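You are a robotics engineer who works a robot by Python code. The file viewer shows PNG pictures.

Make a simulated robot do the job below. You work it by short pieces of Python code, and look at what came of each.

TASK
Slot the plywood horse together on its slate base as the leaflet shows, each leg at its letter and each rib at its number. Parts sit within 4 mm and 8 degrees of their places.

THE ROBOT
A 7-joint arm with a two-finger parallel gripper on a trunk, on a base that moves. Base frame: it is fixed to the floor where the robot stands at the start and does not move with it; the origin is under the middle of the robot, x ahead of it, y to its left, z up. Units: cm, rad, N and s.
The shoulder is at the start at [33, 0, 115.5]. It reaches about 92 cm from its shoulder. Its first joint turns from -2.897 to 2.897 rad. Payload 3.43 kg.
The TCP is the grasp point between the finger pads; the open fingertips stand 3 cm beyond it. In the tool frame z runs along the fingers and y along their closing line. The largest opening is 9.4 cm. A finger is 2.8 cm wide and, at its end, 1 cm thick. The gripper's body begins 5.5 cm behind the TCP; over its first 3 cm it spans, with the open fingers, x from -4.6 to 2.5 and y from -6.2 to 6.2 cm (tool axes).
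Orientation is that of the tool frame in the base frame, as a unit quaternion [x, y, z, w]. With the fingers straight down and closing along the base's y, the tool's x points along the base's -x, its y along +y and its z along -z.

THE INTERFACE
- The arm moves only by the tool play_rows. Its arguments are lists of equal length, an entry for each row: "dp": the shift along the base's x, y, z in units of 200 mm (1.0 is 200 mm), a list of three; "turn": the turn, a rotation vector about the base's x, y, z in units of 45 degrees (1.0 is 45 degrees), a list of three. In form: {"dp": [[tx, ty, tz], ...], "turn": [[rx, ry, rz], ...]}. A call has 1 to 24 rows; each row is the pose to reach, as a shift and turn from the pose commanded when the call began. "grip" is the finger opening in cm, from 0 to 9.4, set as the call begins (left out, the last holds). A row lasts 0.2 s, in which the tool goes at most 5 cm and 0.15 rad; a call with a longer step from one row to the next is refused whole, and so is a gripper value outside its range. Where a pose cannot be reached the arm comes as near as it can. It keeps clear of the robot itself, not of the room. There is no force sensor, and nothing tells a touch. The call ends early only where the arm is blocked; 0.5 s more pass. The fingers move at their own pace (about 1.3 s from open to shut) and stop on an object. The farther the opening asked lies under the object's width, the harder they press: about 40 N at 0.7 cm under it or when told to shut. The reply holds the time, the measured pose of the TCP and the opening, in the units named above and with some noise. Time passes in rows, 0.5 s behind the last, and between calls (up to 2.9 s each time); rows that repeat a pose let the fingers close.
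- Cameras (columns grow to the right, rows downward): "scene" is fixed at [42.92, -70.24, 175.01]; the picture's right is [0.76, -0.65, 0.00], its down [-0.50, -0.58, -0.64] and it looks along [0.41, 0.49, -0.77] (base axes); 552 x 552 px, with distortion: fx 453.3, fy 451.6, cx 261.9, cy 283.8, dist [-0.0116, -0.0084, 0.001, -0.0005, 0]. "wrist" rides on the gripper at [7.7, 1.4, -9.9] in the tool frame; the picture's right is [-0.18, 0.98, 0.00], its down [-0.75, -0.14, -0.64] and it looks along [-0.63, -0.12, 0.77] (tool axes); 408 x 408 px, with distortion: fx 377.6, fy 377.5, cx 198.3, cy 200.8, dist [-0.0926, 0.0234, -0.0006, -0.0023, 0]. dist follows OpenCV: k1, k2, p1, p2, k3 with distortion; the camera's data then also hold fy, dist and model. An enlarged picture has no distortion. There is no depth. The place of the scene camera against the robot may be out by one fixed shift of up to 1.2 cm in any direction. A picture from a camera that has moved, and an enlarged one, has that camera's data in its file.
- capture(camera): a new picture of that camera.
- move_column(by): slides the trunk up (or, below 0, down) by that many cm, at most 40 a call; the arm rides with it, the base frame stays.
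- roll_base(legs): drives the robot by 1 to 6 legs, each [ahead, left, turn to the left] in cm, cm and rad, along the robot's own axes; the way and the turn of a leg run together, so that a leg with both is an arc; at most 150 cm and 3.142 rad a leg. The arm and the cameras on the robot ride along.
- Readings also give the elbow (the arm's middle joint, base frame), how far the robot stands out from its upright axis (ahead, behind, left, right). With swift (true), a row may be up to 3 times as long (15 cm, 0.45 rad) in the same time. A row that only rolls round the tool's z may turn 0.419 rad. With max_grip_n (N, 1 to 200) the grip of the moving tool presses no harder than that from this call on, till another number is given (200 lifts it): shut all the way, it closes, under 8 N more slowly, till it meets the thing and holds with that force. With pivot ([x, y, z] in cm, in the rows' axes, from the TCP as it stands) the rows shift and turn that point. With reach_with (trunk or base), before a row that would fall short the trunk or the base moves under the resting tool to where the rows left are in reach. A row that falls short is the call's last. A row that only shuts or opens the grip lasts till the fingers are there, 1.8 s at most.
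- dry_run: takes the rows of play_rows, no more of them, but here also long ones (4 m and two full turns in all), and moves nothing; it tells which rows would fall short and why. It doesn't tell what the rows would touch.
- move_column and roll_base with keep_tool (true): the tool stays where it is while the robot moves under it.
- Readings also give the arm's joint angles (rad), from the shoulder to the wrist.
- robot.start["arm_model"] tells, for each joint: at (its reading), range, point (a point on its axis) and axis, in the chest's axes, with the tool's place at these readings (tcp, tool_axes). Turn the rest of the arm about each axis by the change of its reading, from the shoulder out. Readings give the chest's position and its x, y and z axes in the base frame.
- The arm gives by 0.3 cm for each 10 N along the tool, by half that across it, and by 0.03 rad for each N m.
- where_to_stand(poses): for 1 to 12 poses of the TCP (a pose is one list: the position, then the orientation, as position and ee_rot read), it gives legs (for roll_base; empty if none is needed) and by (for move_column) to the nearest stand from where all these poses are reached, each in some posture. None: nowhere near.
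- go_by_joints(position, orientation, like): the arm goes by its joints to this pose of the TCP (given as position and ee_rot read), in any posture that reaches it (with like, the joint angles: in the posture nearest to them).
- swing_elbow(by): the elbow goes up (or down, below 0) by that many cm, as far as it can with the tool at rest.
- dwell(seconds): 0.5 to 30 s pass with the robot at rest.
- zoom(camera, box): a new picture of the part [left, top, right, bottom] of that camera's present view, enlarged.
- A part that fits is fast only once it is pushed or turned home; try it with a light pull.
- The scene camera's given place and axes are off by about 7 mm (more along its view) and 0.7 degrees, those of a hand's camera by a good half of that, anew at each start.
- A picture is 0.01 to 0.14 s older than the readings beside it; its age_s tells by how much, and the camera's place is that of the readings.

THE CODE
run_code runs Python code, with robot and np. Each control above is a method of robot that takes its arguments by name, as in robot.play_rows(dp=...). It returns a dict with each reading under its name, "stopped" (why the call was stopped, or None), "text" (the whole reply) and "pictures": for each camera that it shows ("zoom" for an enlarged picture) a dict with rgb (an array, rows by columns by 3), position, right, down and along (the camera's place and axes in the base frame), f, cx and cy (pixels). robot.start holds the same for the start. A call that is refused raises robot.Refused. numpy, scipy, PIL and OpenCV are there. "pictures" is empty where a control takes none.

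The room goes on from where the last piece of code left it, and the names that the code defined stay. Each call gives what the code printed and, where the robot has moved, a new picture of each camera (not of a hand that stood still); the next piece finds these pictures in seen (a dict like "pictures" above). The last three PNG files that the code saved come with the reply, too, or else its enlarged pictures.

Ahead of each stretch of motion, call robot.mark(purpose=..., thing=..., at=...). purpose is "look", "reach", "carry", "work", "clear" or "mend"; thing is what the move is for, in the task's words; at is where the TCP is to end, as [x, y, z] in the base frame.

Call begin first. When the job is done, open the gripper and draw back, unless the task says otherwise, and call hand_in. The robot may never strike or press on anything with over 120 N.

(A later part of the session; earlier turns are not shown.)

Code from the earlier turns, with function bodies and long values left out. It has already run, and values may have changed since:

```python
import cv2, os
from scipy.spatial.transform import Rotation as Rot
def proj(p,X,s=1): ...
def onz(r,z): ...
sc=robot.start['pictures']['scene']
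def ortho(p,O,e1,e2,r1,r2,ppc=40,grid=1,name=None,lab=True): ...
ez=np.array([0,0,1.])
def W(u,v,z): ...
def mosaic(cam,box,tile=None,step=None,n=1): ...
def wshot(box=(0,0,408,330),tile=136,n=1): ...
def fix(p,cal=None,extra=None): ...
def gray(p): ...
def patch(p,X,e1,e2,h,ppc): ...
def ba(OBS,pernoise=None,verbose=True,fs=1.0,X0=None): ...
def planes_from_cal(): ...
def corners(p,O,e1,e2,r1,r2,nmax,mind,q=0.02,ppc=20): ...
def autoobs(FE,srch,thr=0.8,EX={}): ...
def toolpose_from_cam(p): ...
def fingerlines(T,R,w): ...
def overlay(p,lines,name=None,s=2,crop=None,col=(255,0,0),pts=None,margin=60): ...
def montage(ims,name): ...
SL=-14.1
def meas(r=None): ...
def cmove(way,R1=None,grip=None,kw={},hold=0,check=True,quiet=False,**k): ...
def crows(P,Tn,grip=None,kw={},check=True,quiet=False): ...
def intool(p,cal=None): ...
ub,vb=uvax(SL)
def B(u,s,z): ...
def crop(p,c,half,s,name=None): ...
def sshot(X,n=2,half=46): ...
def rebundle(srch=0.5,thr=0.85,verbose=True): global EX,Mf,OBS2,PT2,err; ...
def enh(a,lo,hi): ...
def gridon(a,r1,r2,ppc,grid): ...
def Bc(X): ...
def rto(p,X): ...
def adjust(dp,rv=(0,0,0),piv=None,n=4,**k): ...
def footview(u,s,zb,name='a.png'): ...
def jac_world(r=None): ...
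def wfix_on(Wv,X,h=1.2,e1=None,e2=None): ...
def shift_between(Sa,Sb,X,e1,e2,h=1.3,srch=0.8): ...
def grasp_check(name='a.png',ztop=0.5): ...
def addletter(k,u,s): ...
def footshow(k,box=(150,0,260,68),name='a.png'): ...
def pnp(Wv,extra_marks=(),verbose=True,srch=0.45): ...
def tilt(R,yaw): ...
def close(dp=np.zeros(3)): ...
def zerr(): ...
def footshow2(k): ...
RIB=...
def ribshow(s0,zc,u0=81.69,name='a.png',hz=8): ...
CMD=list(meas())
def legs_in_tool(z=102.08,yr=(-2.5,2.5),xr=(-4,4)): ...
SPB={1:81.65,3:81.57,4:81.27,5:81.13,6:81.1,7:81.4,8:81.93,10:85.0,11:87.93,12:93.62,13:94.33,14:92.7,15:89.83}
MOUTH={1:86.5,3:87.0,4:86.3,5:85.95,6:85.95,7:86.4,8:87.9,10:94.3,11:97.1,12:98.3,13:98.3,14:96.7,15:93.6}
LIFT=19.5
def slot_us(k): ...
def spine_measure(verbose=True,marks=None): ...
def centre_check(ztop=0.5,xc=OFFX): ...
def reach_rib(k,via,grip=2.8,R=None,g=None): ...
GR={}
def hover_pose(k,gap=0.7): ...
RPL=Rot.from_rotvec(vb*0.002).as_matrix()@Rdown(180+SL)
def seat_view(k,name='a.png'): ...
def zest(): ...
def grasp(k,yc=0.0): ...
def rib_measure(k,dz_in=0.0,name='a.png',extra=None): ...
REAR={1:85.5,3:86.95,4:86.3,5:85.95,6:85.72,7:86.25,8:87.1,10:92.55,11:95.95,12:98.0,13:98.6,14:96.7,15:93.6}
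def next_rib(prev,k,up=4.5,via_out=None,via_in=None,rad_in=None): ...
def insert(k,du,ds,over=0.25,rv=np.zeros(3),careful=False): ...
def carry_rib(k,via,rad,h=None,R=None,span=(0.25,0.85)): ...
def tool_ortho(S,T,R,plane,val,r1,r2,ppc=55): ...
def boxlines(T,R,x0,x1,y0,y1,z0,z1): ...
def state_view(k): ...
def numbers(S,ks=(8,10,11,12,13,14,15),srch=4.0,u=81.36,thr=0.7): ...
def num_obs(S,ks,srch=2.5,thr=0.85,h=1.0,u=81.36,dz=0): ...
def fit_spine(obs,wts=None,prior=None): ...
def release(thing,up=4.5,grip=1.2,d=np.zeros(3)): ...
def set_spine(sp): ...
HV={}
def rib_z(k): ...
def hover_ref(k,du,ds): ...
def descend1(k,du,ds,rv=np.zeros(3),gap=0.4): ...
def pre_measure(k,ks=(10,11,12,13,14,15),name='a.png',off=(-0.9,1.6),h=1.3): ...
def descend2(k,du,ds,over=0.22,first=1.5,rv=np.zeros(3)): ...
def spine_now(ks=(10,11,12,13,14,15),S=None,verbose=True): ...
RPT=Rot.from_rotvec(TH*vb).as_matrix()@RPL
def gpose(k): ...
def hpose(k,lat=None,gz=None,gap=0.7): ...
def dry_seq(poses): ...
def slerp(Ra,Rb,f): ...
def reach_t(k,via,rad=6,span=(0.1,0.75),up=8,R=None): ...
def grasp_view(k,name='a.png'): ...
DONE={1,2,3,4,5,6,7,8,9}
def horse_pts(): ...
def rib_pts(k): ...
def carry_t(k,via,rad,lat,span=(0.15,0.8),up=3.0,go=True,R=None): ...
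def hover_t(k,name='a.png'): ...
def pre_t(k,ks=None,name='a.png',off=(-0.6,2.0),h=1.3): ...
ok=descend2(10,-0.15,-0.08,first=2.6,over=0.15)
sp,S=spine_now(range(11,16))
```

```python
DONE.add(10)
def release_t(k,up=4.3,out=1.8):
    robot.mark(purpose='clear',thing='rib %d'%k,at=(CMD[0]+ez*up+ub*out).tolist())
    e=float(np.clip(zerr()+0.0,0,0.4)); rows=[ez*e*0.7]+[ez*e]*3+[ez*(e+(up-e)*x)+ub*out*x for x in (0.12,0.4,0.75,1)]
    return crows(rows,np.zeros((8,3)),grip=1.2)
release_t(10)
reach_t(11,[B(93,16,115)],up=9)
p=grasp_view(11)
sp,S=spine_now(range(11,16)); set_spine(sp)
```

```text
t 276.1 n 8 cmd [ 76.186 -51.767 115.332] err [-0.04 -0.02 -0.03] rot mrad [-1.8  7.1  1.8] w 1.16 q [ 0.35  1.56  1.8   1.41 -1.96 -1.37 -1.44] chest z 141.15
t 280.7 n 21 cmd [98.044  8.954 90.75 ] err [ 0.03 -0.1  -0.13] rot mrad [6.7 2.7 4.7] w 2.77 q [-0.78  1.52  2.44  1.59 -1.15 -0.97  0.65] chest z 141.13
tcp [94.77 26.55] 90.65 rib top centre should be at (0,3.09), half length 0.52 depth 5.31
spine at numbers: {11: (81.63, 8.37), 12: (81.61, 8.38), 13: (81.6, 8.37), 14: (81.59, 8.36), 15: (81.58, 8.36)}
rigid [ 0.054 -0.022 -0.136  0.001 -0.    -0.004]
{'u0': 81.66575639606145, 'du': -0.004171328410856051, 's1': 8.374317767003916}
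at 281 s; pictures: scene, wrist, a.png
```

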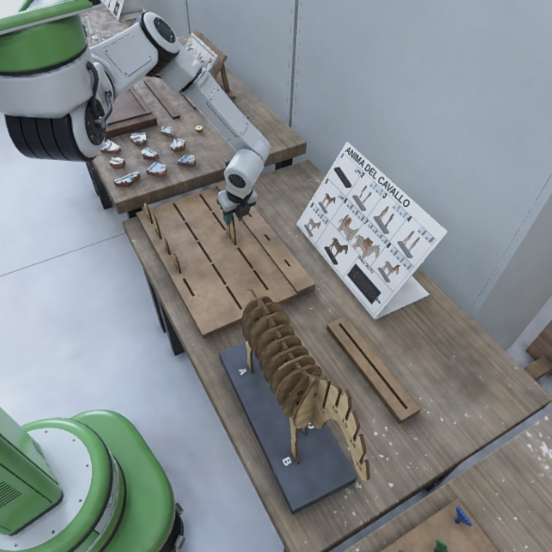

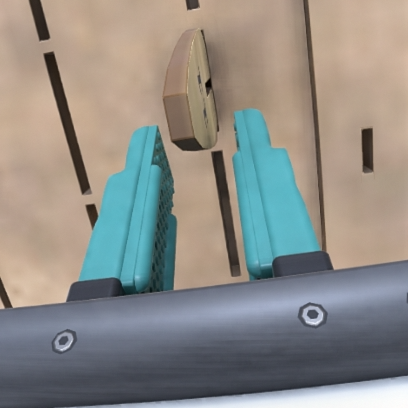

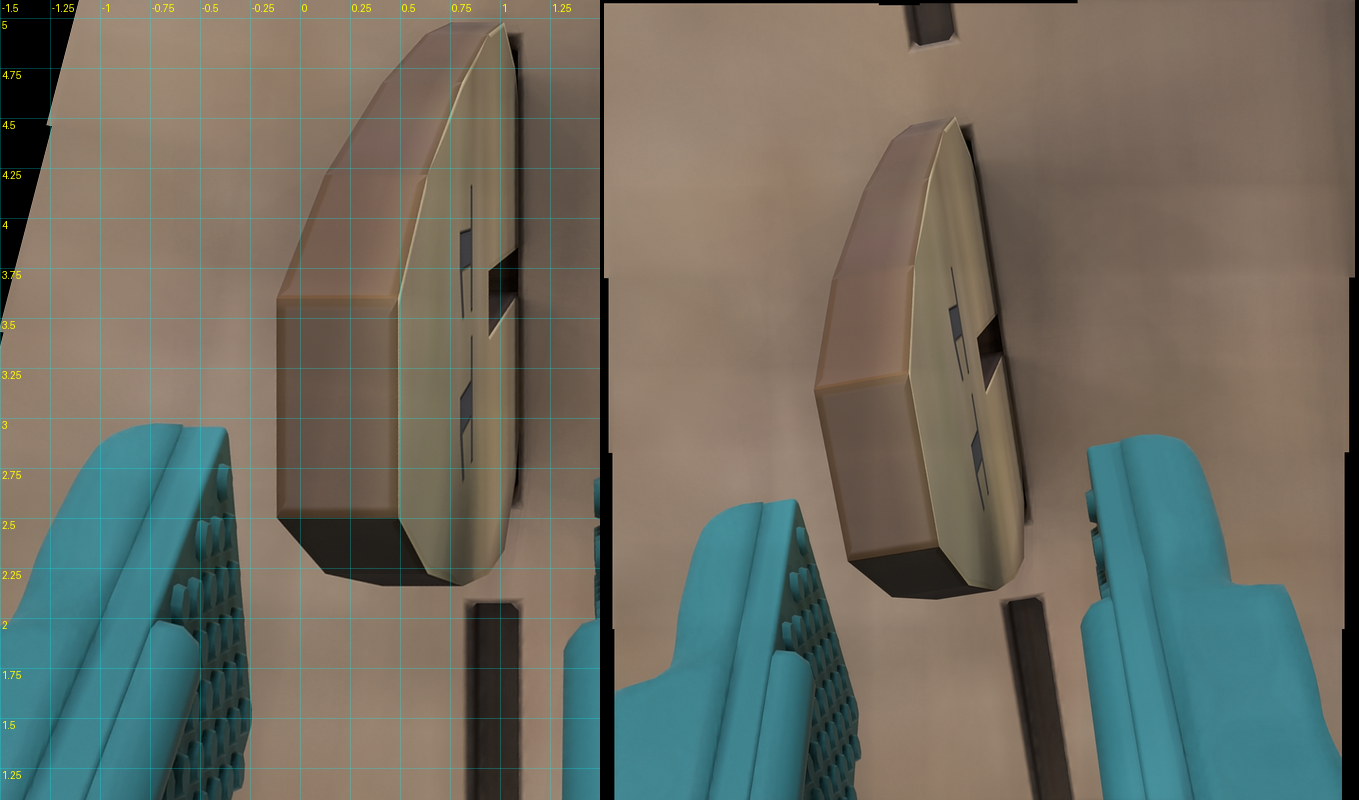

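```python
close(); GR[11]=dict(z=zest()); print(GR[11])
carry_t(11,[CMD[0]+ez*12,B(96,22,128)],[8,9],3.03)
du,ds=hover_t(11)
```

```text
t 281.7 n 1 cmd [98.044  8.954 90.75 ] err [ 0.07 -0.1  -0.17] rot mrad [5.7 1.4 3.5] w 0.5 q [-0.78  1.52  2.44  1.59 -1.15 -0.96  0.64] chest z 141.13
{'z': np.float64(90.63697897376045)}
clearance [37.5 37.4 37.2 36.9 35.6 32.6 28.8 24.9 21.3 18.  15.3 12.1  8.9  7.4  6.2  6.1  7.5  9.1  6.8  4.7  3.7  1.9  1. ]
t 287.5 n 24 cmd [ 73.64  -53.836 131.437] err [-0.3   0.02 -0.26] rot mrad [-0.8  5.5 -3.5] w 0.5 q [ 0.42  1.72  1.57  1.37 -2.08 -1.6  -1.56] chest z 140.95
SCENE slot top u 81.45 z 125.48 (exp 125.76) w 0.62; low end u 81.66 (lean -0.038) -> need du 0.30 ds -0.13 | slot 81.63 34.40 | tcp [ 84.24  34.33 131.17] tilt [-0.002  0.007 -0.003]
at 288 s; pictures: scene, wrist, a.png
```

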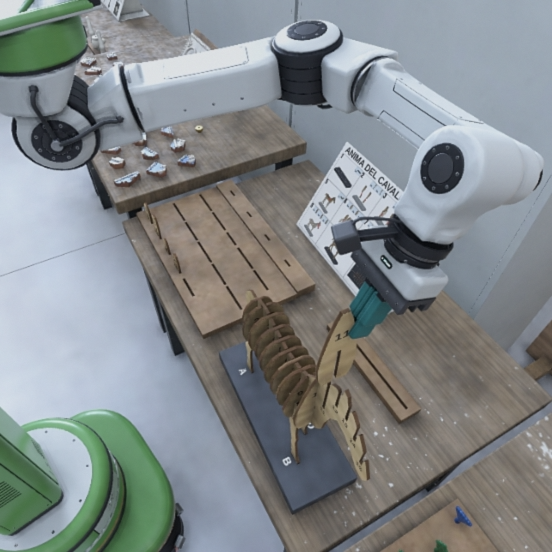

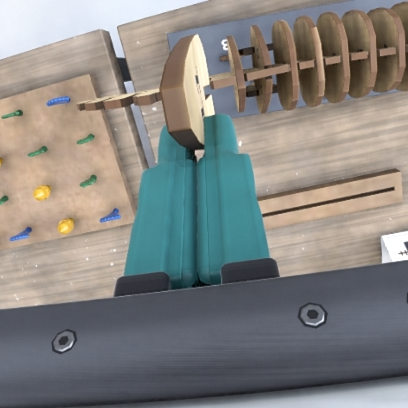

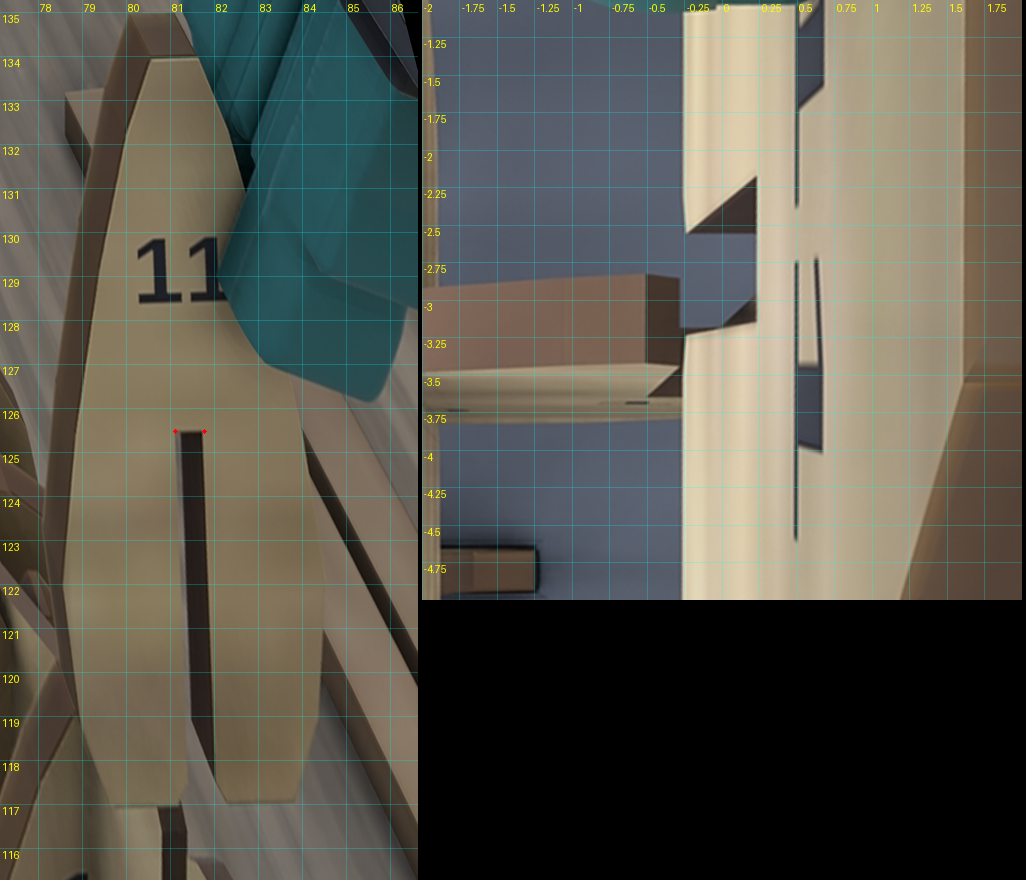

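```python
sp,S=spine_now(range(11,16)); set_spine(sp)
du,ds=hover_t(11)
print([ (round(r_['time'],2),Bc(np.array(r_['position'])).round(2)) for r_ in [robot.capture(camera='wrist') for _ in range(5)]])
```

```text
spine at numbers: {11: (81.63, 8.37), 12: (81.61, 8.38), 13: (81.6, 8.37), 14: (81.59, 8.36), 15: (81.58, 8.36)}
rigid [ 0.054 -0.022 -0.139  0.001 -0.    -0.004]
{'u0': 81.66551736343756, 'du': -0.004152351200345853, 's1': 8.374243029349763}
SCENE slot top u 81.45 z 125.48 (exp 125.76) w 0.62; low end u 81.66 (lean -0.038) -> need du 0.30 ds -0.13 | slot 81.63 34.40 | tcp [ 84.24  34.33 131.17] tilt [-0.002  0.007 -0.003]
Traceback (most recent call last):
  File "code137", line 4, in <module>
    print([ (round(r_['time'],2),Bc(np.array(r_['position'])).round(2)) for r_ in [robot.capture(camera='wrist') for _ in range(5)]])
                   ~~^^^^^^^^
KeyError: 'time'
at 288 s; pictures: a.png
```

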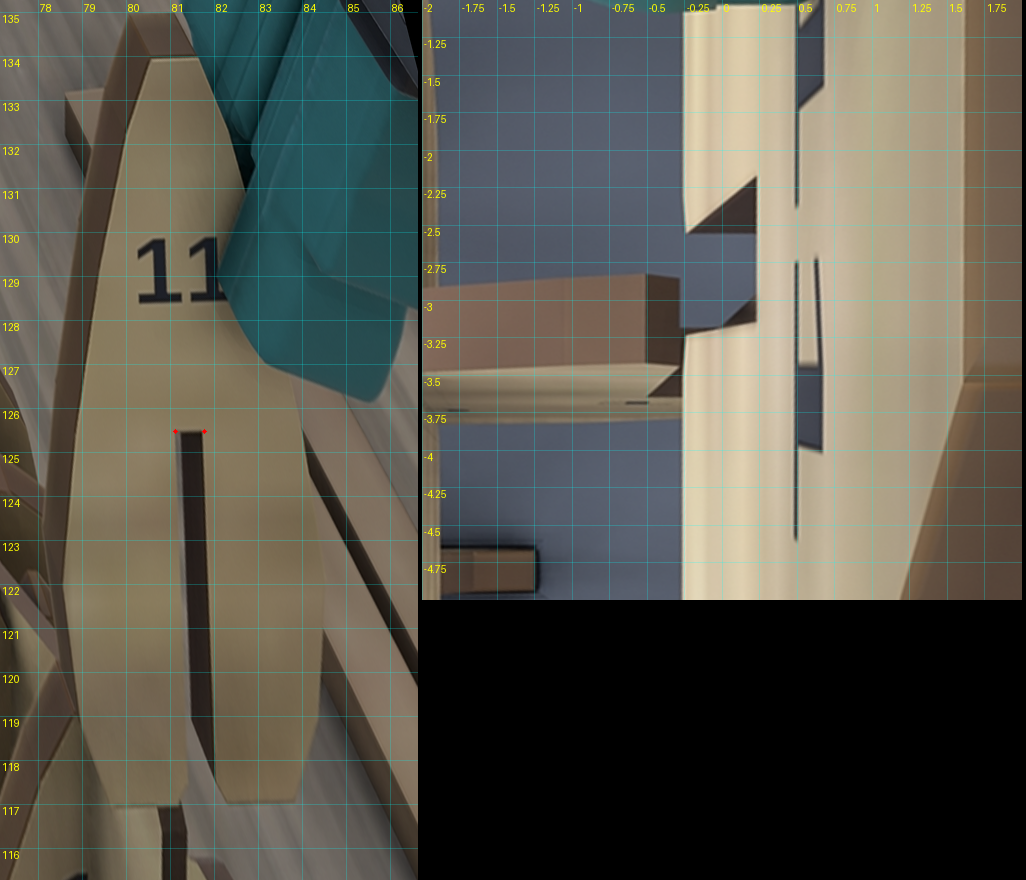

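```python
def descend1(k,du,ds,rot=0.0,gap=0.4):
    zb,zst=rib_z(k); zm=MOUTH[k]+LIFT; zs_=SPB[k]+LIFT; total=zst-zs_; e2=min(zst-zm,zb-zs_)-gap
    u,s=slot_us(k); rv=rot*vb; a_=B(u,s,zb)-CMD[0]; c=B(du,ds,0)+a_-Rot.from_rotvec(rv).apply(a_)
    robot.mark(purpose='carry',thing='rib %d'%k,at=(CMD[0]+c-ez*total).tolist())
    zz=[0.3,0.8]+list(np.linspace(0.8,e2-0.4,max(1,int(np.ceil((e2-1.2)/1.2)))+1)[1:])+[e2]; f=[1]*len(zz)
    if abs(rot)>0.015: zz=[0.05]+zz; f=[0.7]+f
    crows([c*x-ez*z for z,x in zip(zz,f)],[rv*x for x in f]); print('down %.2f of %.2f zerr %.2f'%(e2,total,zerr()))
descend1(11,-0.2,-0.05,rot=0.036)
GR[11]['z']-=0.06
du,ds=hover_t(11,'b.png')
sp,S=spine_now(range(11,16)); set_spine(sp); print(slot_us(11))
```

```text
t 290.1 n 11 cmd [ 73.951 -53.863 122.565] err [ 0.07 -0.07 -0.05] rot mrad [-0.1  6.1 -3.7] w 0.5 q [ 0.41  1.6   1.66  1.36 -2.   -1.51 -1.5 ] chest z 140.92
down 8.76 of 18.33 zerr -0.05
SCENE slot top u 81.80 z 117.07 (exp 117.01) w 0.62; low end u 81.40 (lean 0.070) -> need du -0.19 ds 0.02 | slot 81.63 34.40 | tcp [ 84.93  34.28 122.52] tilt [-0.001  0.044 -0.004]
spine at numbers: {12: (81.92, 8.44), 13: (81.95, 8.44), 14: (81.97, 8.44), 15: (81.98, 8.43)}
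rigid [ 0.189  0.064 -0.097  0.     0.001  0.008]
{'u0': 81.82999706379033, 'du': 0.007818568781051818, 's1': 8.43989455920925}
(81.90403808575081, 34.46989455920925)
at 290 s; pictures: scene, wrist, b.png
```

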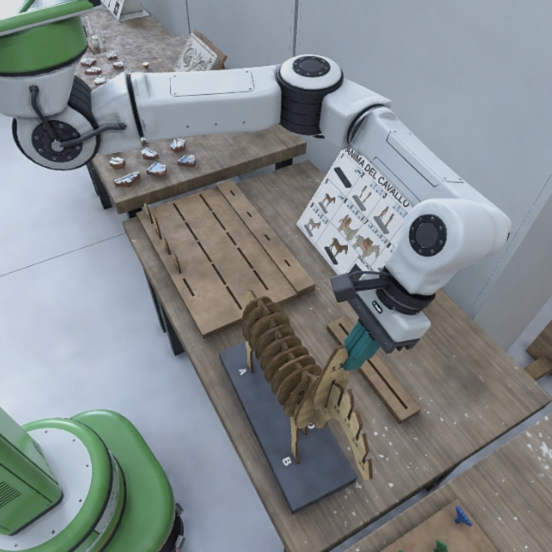

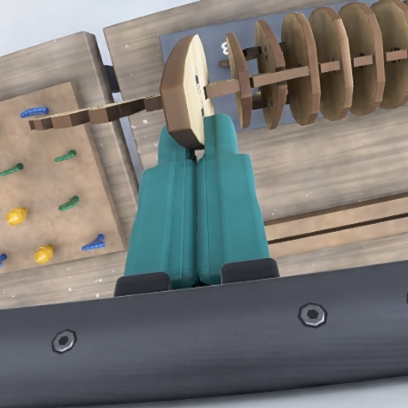

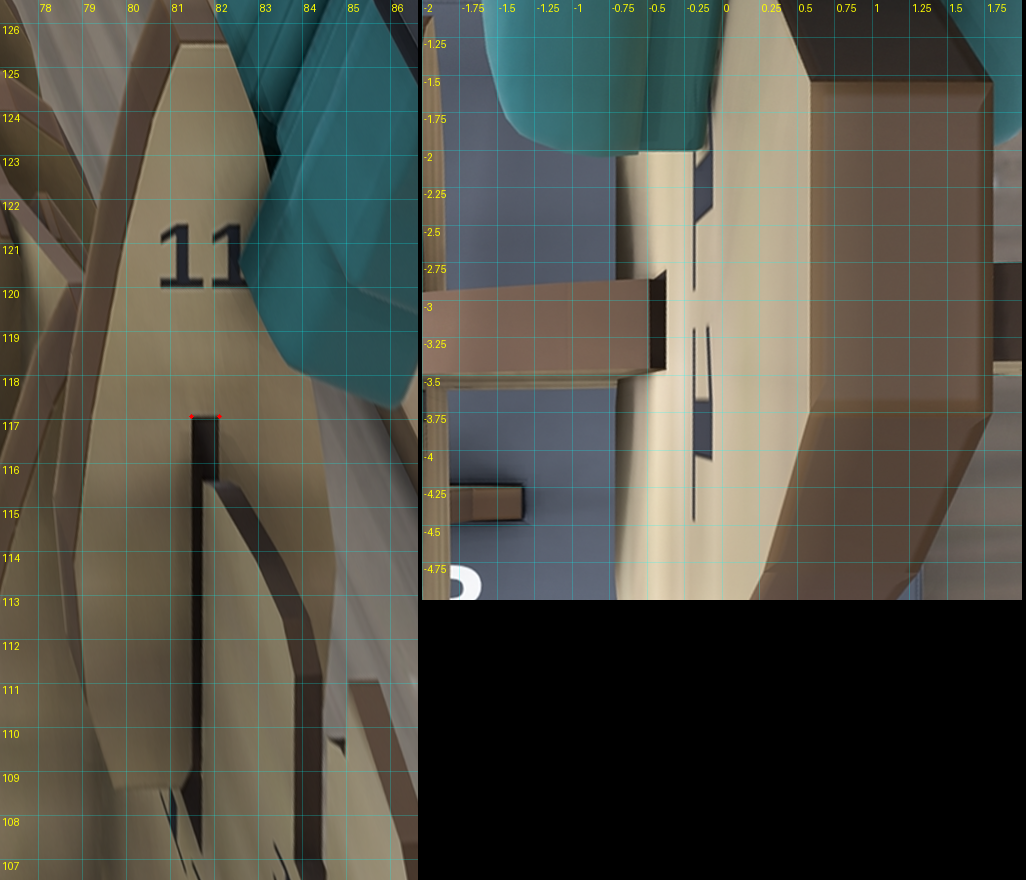

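```python
ok=descend2(11,-0.2,0.15,first=2.5,over=0.15); print(ok)
sp,S=spine_now(range(12,16)); set_spine(sp)
seat_view(11)
```

```text
t 291.2 n 4 cmd [ 73.721 -53.959 120.065] err [-0.07 -0.05 -0.04] rot mrad [-0.8  3.3 -2.9] w 0.5 q [ 0.42  1.56  1.68  1.36 -1.97 -1.48 -1.5 ] chest z 140.92
t 292.7 n 7 cmd [ 73.721 -53.959 112.835] err [-0.01 -0.18  0.32] rot mrad [ 0.3  6.8 -3.8] w 0.5 q [ 0.43  1.45  1.74  1.32 -1.9  -1.41 -1.45] chest z 140.98
seat: tcp z off expected by 0.24, zerr 0.32
True
spine at numbers: {12: (81.58, 8.51), 13: (81.57, 8.52), 14: (81.55, 8.5), 15: (81.53, 8.49)}
rigid [-0.021  0.089 -0.05   0.004  0.003 -0.004]
{'u0': 81.66294430313684, 'du': -0.006508048881553589, 's1': 8.505259193803951}
rib top should be at 115.95
at 293 s; pictures: scene, wrist, a.png
```

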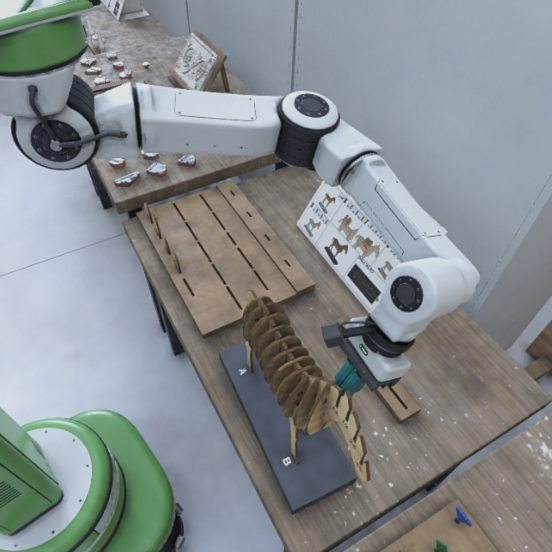

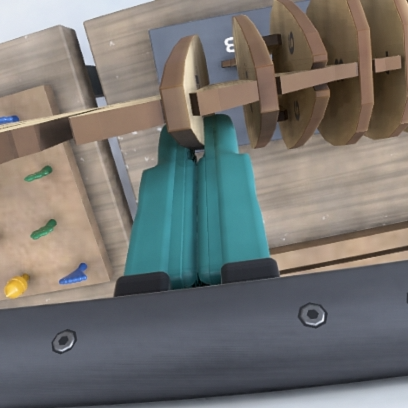

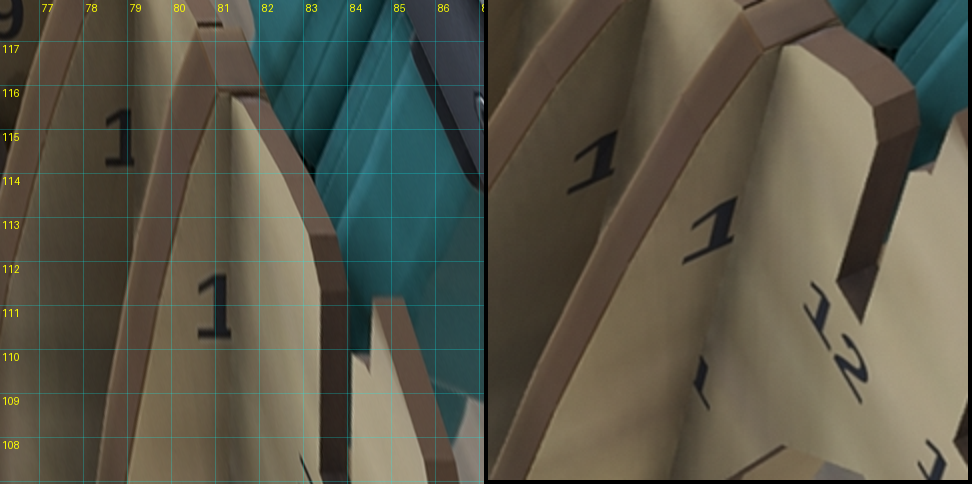

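```python
DONE.add(11)
release_t(11)
reach_t(12,[B(90,12,116),W(79,28,100)],rad=10,up=8,span=(0.05,0.7))
p=grasp_view(12)
sp,S=spine_now(range(12,16)); set_spine(sp)
```

```text
t 295.1 n 8 cmd [ 75.466 -54.398 117.135] err [-0.06 -0.01 -0.12] rot mrad [-0.   7.9 -4.5] w 1.16 q [ 0.42  1.51  1.7   1.29 -1.94 -1.47 -1.42] chest z 141.23
t 300.6 n 23 cmd [81.622 24.633 84.84 ] err [ 0.02  0.08 -0.14] rot mrad [3.  4.8 2.5] w 2.75 q [-1.6   1.27  2.33  1.69 -0.67 -1.03  1.12] chest z 141.2
tcp [75.78 39.07] 84.74 rib top centre should be at (0,3.09), half length 0.75 depth 3.36
spine at numbers: {12: (81.59, 8.37), 13: (81.58, 8.37), 14: (81.57, 8.36), 15: (81.55, 8.36)}
rigid [-0.011 -0.017 -0.048  0.002  0.002 -0.004]
{'u0': 81.6577515802708, 'du': -0.005390808651361308, 's1': 8.36614660710526}
at 301 s; pictures: scene, wrist, a.png
```

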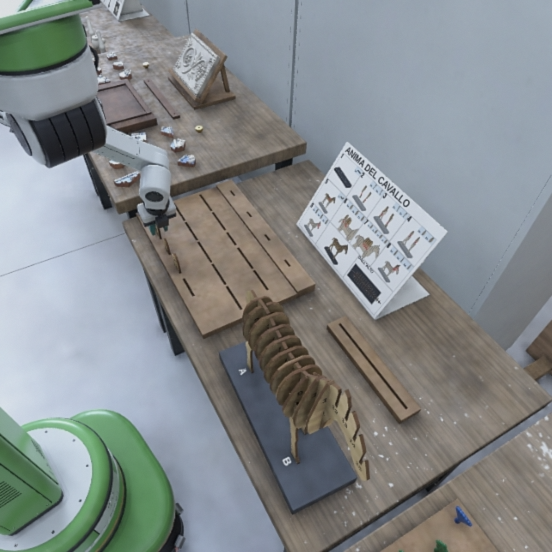

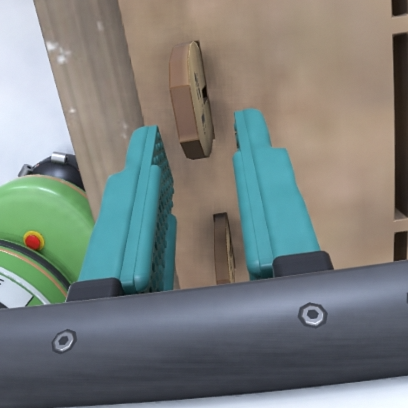

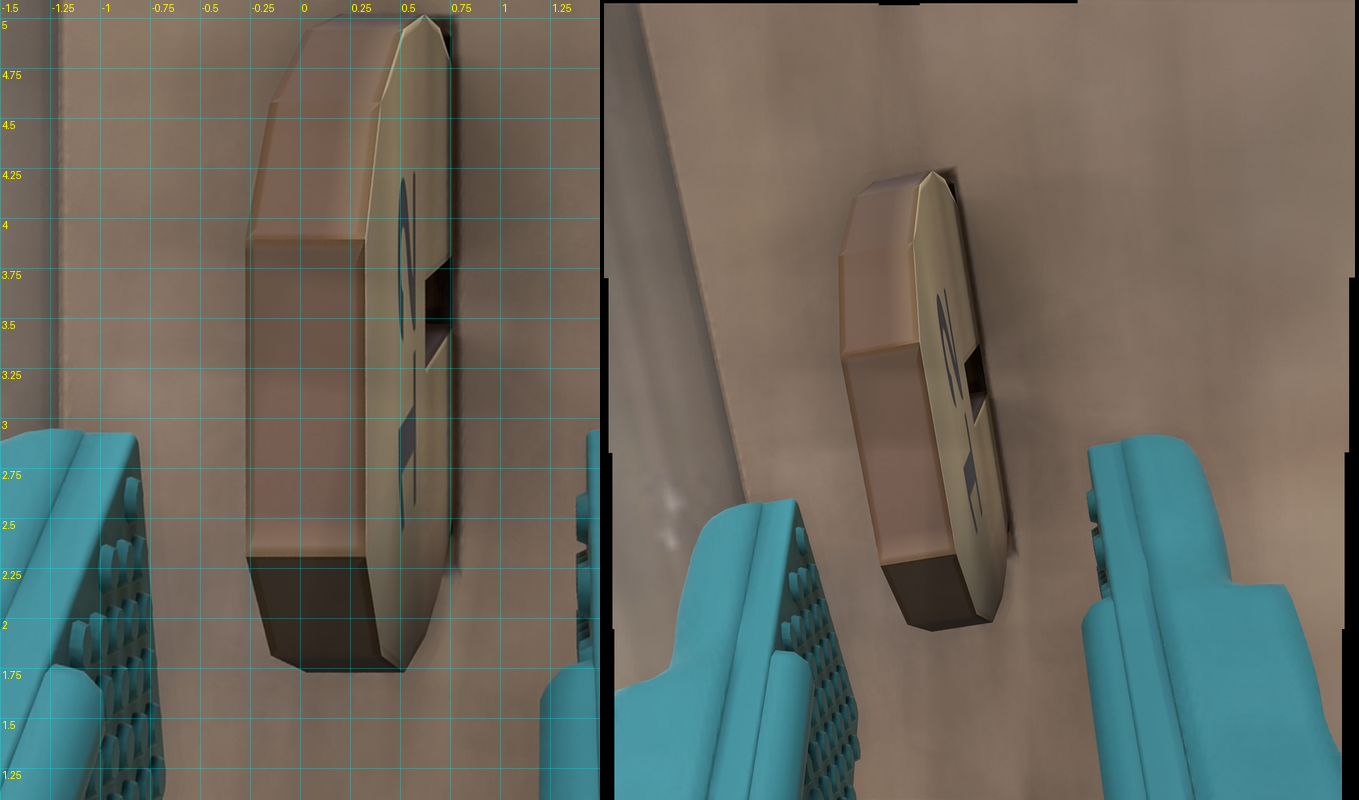

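```python
close(); GR[12]=dict(z=zest()); print(GR[12])
carry_t(12,[CMD[0]+ez*11,B(85,8,122)],[8,14],3.08,span=(0.15,0.85))
du,ds=hover_t(12)
```

```text
t 301.6 n 1 cmd [81.622 24.633 84.84 ] err [ 0.04  0.08 -0.18] rot mrad [2.9 4.7 2.4] w 0.5 q [-1.6   1.27  2.33  1.69 -0.67 -1.02  1.12] chest z 141.2
{'z': np.float64(84.72216771810052)}
clearance [48.6 48.5 48.3 47.7 46.  42.9 38.9 34.8 30.7 26.5 22.4 18.3 14.1 10.2  7.1  6.1  6.3  6.7  7.   8.3  9.7  7.6  5.1  3.   0.9  0.8]
t 308.0 n 27 cmd [ 73.024 -56.357 126.872] err [-0.04 -0.14 -0.13] rot mrad [-1.1  3.7 -4. ] w 0.5 q [ 0.49  1.64  1.59  1.28 -2.   -1.58 -1.53] chest z 141.15
SCENE slot top u 81.81 z 123.30 (exp 123.23) w 0.62; low end u 81.82 (lean -0.004) -> need du -0.25 ds 0.03 | slot 81.59 37.00 | tcp [ 84.55  37.01 126.74] tilt [-0.002  0.005 -0.004]
at 308 s; pictures: scene, wrist, a.png
```

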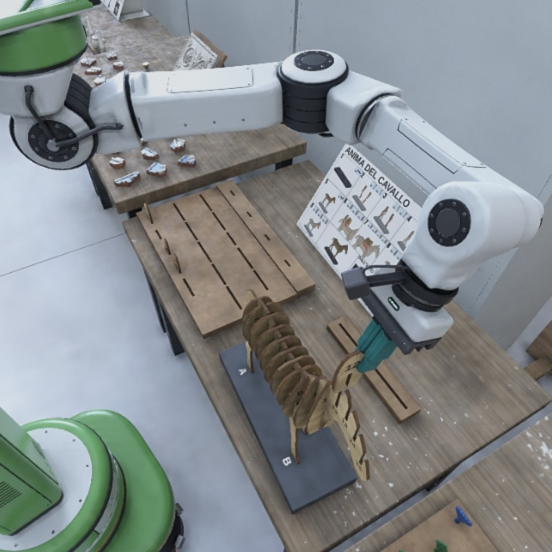

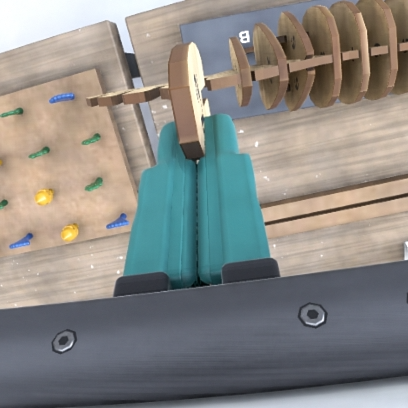

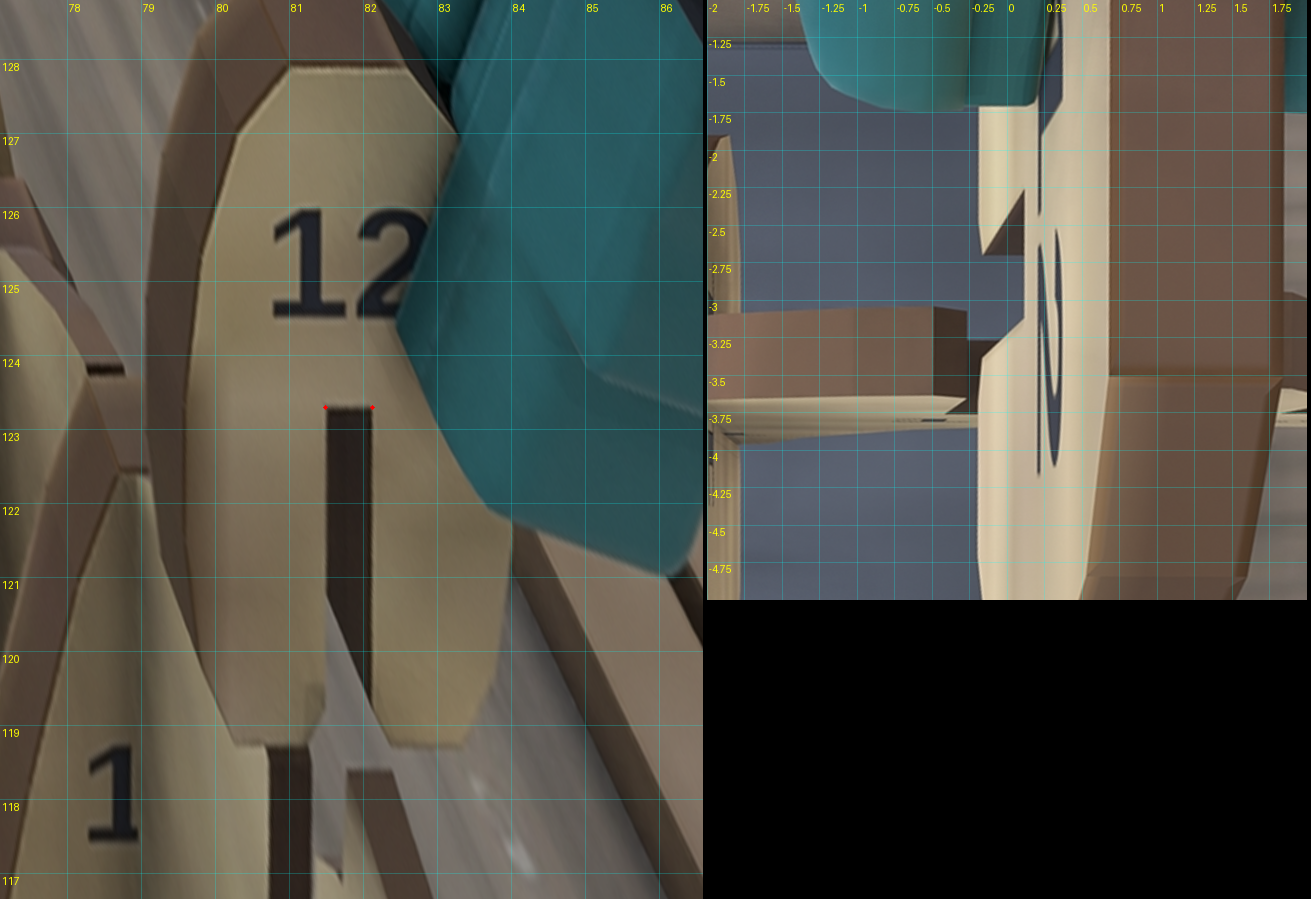

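```python
descend1(12,-0.25,-0.02)
sp,S=spine_now(range(12,16)); set_spine(sp)
du,ds=hover_t(12)
```

```text
t 309.9 n 7 cmd [ 72.786 -56.276 121.994] err [-0.    0.   -0.11] rot mrad [-3.1  4.8 -3.2] w 0.5 q [ 0.48  1.56  1.62  1.3  -1.93 -1.53 -1.52] chest z 141.16
down 4.88 of 10.11 zerr -0.11
spine at numbers: {13: (81.5, 8.36), 14: (81.49, 8.35), 15: (81.47, 8.35)}
{'u0': 81.58258451929856, 'du': -0.00566294196225264, 's1': 8.352149874601523}
SCENE slot top u 81.35 z 118.84 (exp 118.36) w 0.59; low end u 80.95 (lean 0.238) -> need du -0.02 ds 0.18 | slot 81.51 36.99 | tcp [ 84.3   36.85 121.88] tilt [-0.004  0.006 -0.003]
at 310 s; pictures: scene, wrist, a.png
```

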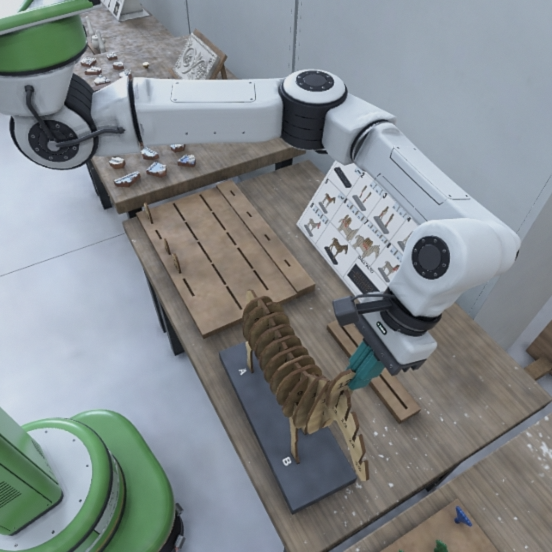

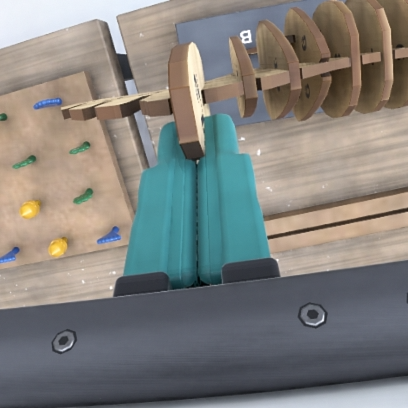

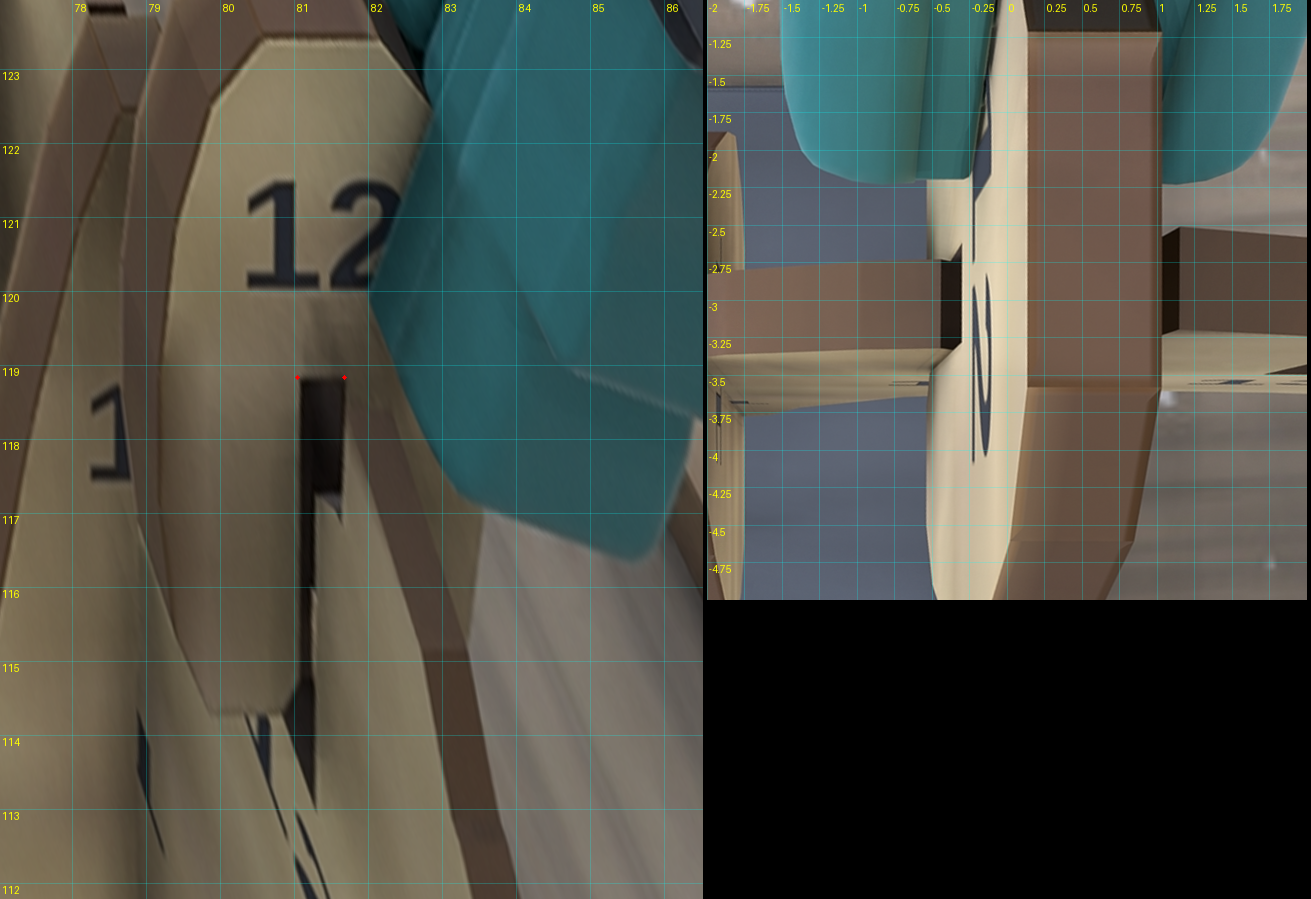

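```python
ok=descend2(12,0.04,0.12,first=1.9,over=0.12); print(ok)
sp,S=spine_now(range(13,16)); set_spine(sp)
seat_view(12)
```

```text
t 311.1 n 4 cmd [ 72.796 -56.403 120.094] err [-0.16 -0.02 -0.12] rot mrad [-3.5  4.3 -3.8] w 0.5 q [ 0.49  1.53  1.65  1.29 -1.91 -1.5  -1.51] chest z 141.83
t 312.7 n 3 cmd [ 72.796 -56.403 116.638] err [-0.09 -0.07 -0.13] rot mrad [-2.   6.1 -4.2] w 0.5 q [ 0.49  1.47  1.67  1.27 -1.86 -1.47 -1.49] chest z 141.82
seat: tcp z off expected by -0.15, zerr -0.13
True
spine at numbers: {13: (81.53, 8.35), 14: (81.51, 8.35), 15: (81.49, 8.34)}
{'u0': 81.62863828876445, 'du': -0.0068788620887879825, 's1': 8.350966640596226}
rib top should be at 117.70
at 313 s; pictures: scene, wrist, a.png
```

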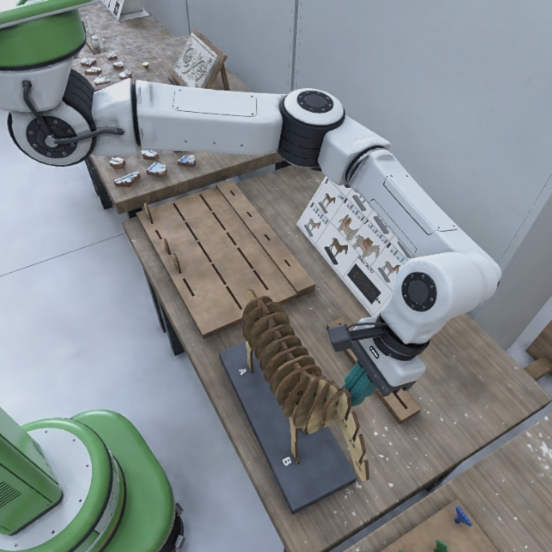

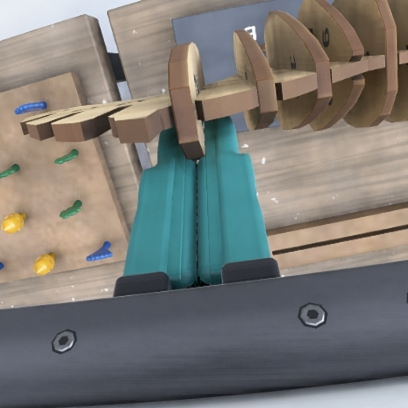

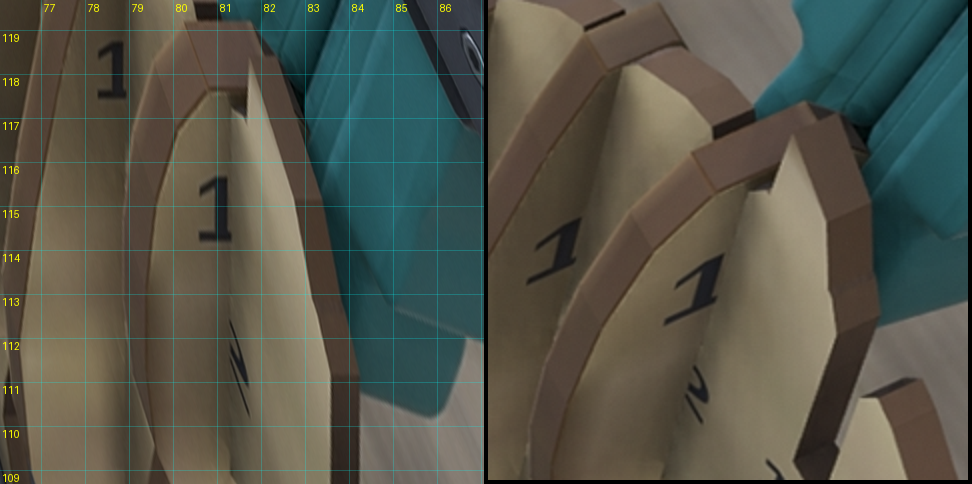

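```python
DONE.add(12)
release_t(12)
reach_t(13,[B(90,12,117),W(79,34,99)],rad=10,up=8,span=(0.05,0.7))
p=grasp_view(13)
sp,S=spine_now(range(13,16)); set_spine(sp)
seat_view(12,'c.png')
```

```text
t 315.3 n 8 cmd [ 74.542 -56.841 120.938] err [-0.18 -0.17 -0.21] rot mrad [-2.4  5.9 -3.8] w 1.18 q [ 0.49  1.53  1.63  1.23 -1.91 -1.53 -1.46] chest z 141.86
t 321.7 n 26 cmd [83.075 32.49  83.59 ] err [-0.07  0.07 -0.01] rot mrad [4.6 2.3 0.2] w 2.76 q [-1.62  1.24  2.26  1.42 -0.79 -0.87  1.41] chest z 141.65
tcp [75.72 47.1 ] 83.52 rib top centre should be at (0,3.09), half length 0.80 depth 3.18
spine at numbers: {13: (81.58, 8.35), 14: (81.56, 8.35), 15: (81.55, 8.34)}
{'u0': 81.64784908498495, 'du': -0.004965076897137786, 's1': 8.345397053964476}
rib top should be at 117.70
at 322 s; pictures: scene, wrist, a.png, c.png
```

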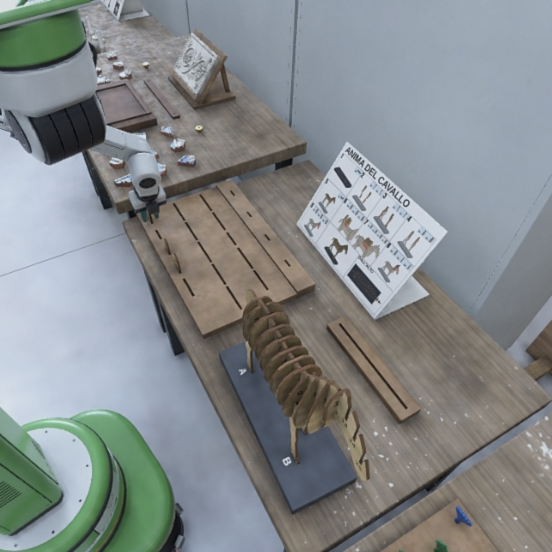

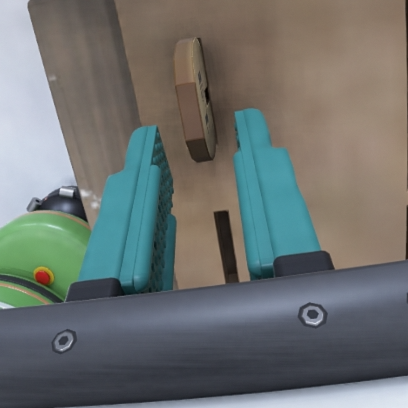

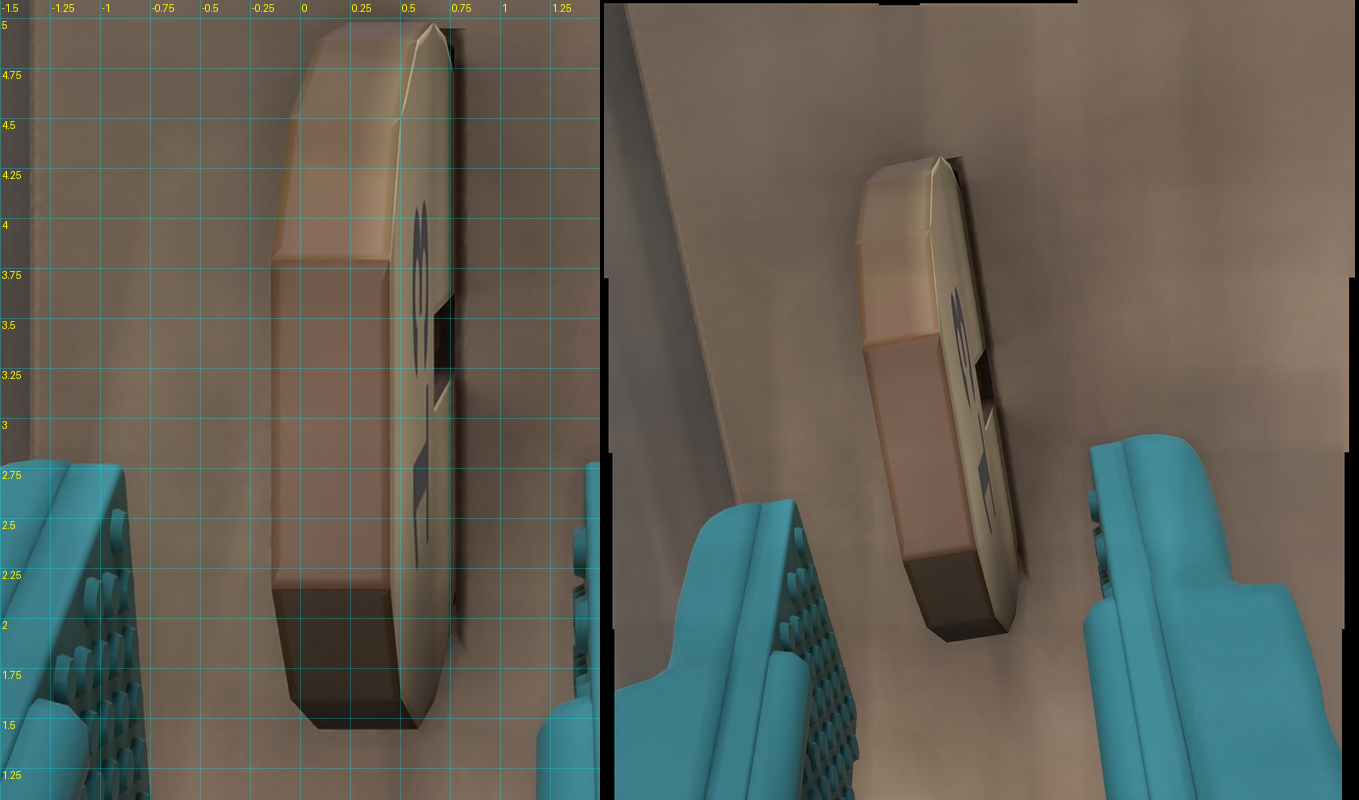

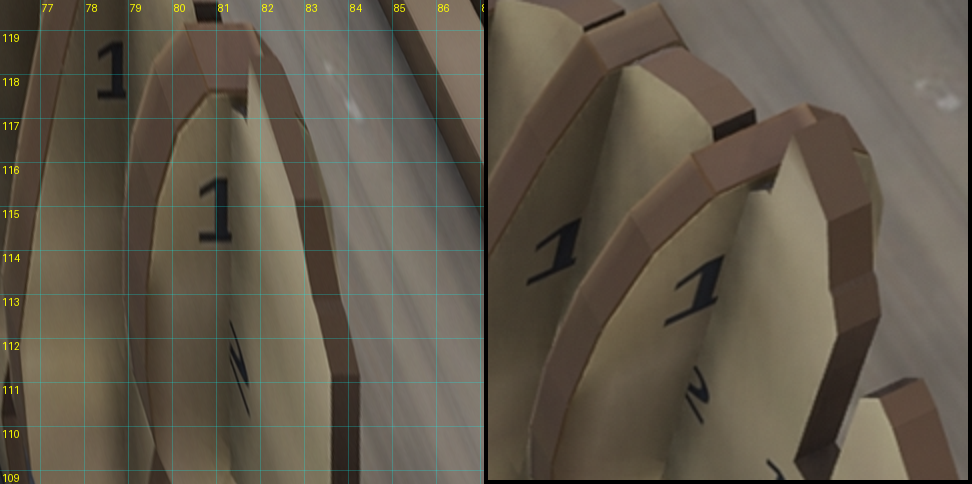

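```python
close(W(0.03,-0.12,0)); GR[13]=dict(z=zest()); print(GR[13])
carry_t(13,[CMD[0]+ez*11,B(86,8,122)],[8,14],3.0,span=(0.15,0.85),up=4.5)
du,ds=hover_t(13)
```

```text
t 322.8 n 5 cmd [83.083 32.366 83.59 ] err [-0.    0.08 -0.07] rot mrad [ 3.9 -0.3  0.1] w 0.47 q [-1.62  1.24  2.26  1.43 -0.79 -0.87  1.4 ] chest z 141.65
{'z': np.float64(83.50654830224849)}
clearance [56.5 56.3 56.2 55.6 53.7 50.3 46.2 41.9 37.6 33.3 29.  24.7 20.4 16.1 12.2  9.1  7.7  7.7  8.1  8.2  9.2 10.5  8.7  6.1  3.7  2.6  1.   0.7]
t 329.7 n 29 cmd [ 72.3   -58.837 125.657] err [ 0.11  0.07 -0.17] rot mrad [-4.6  7.2  0. ] w 0.47 q [ 0.56  1.6   1.6   1.19 -1.97 -1.57 -1.5 ] chest z 141.7
SCENE slot top u 81.51 z 122.77 (exp 122.51) w 0.61; low end u 81.52 (lean -0.006) -> need du -0.05 ds 0.09 | slot 81.58 39.58 | tcp [ 84.55  39.35 125.48] tilt [-0.006  0.008  0.   ]
at 330 s; pictures: scene, wrist, a.png
```

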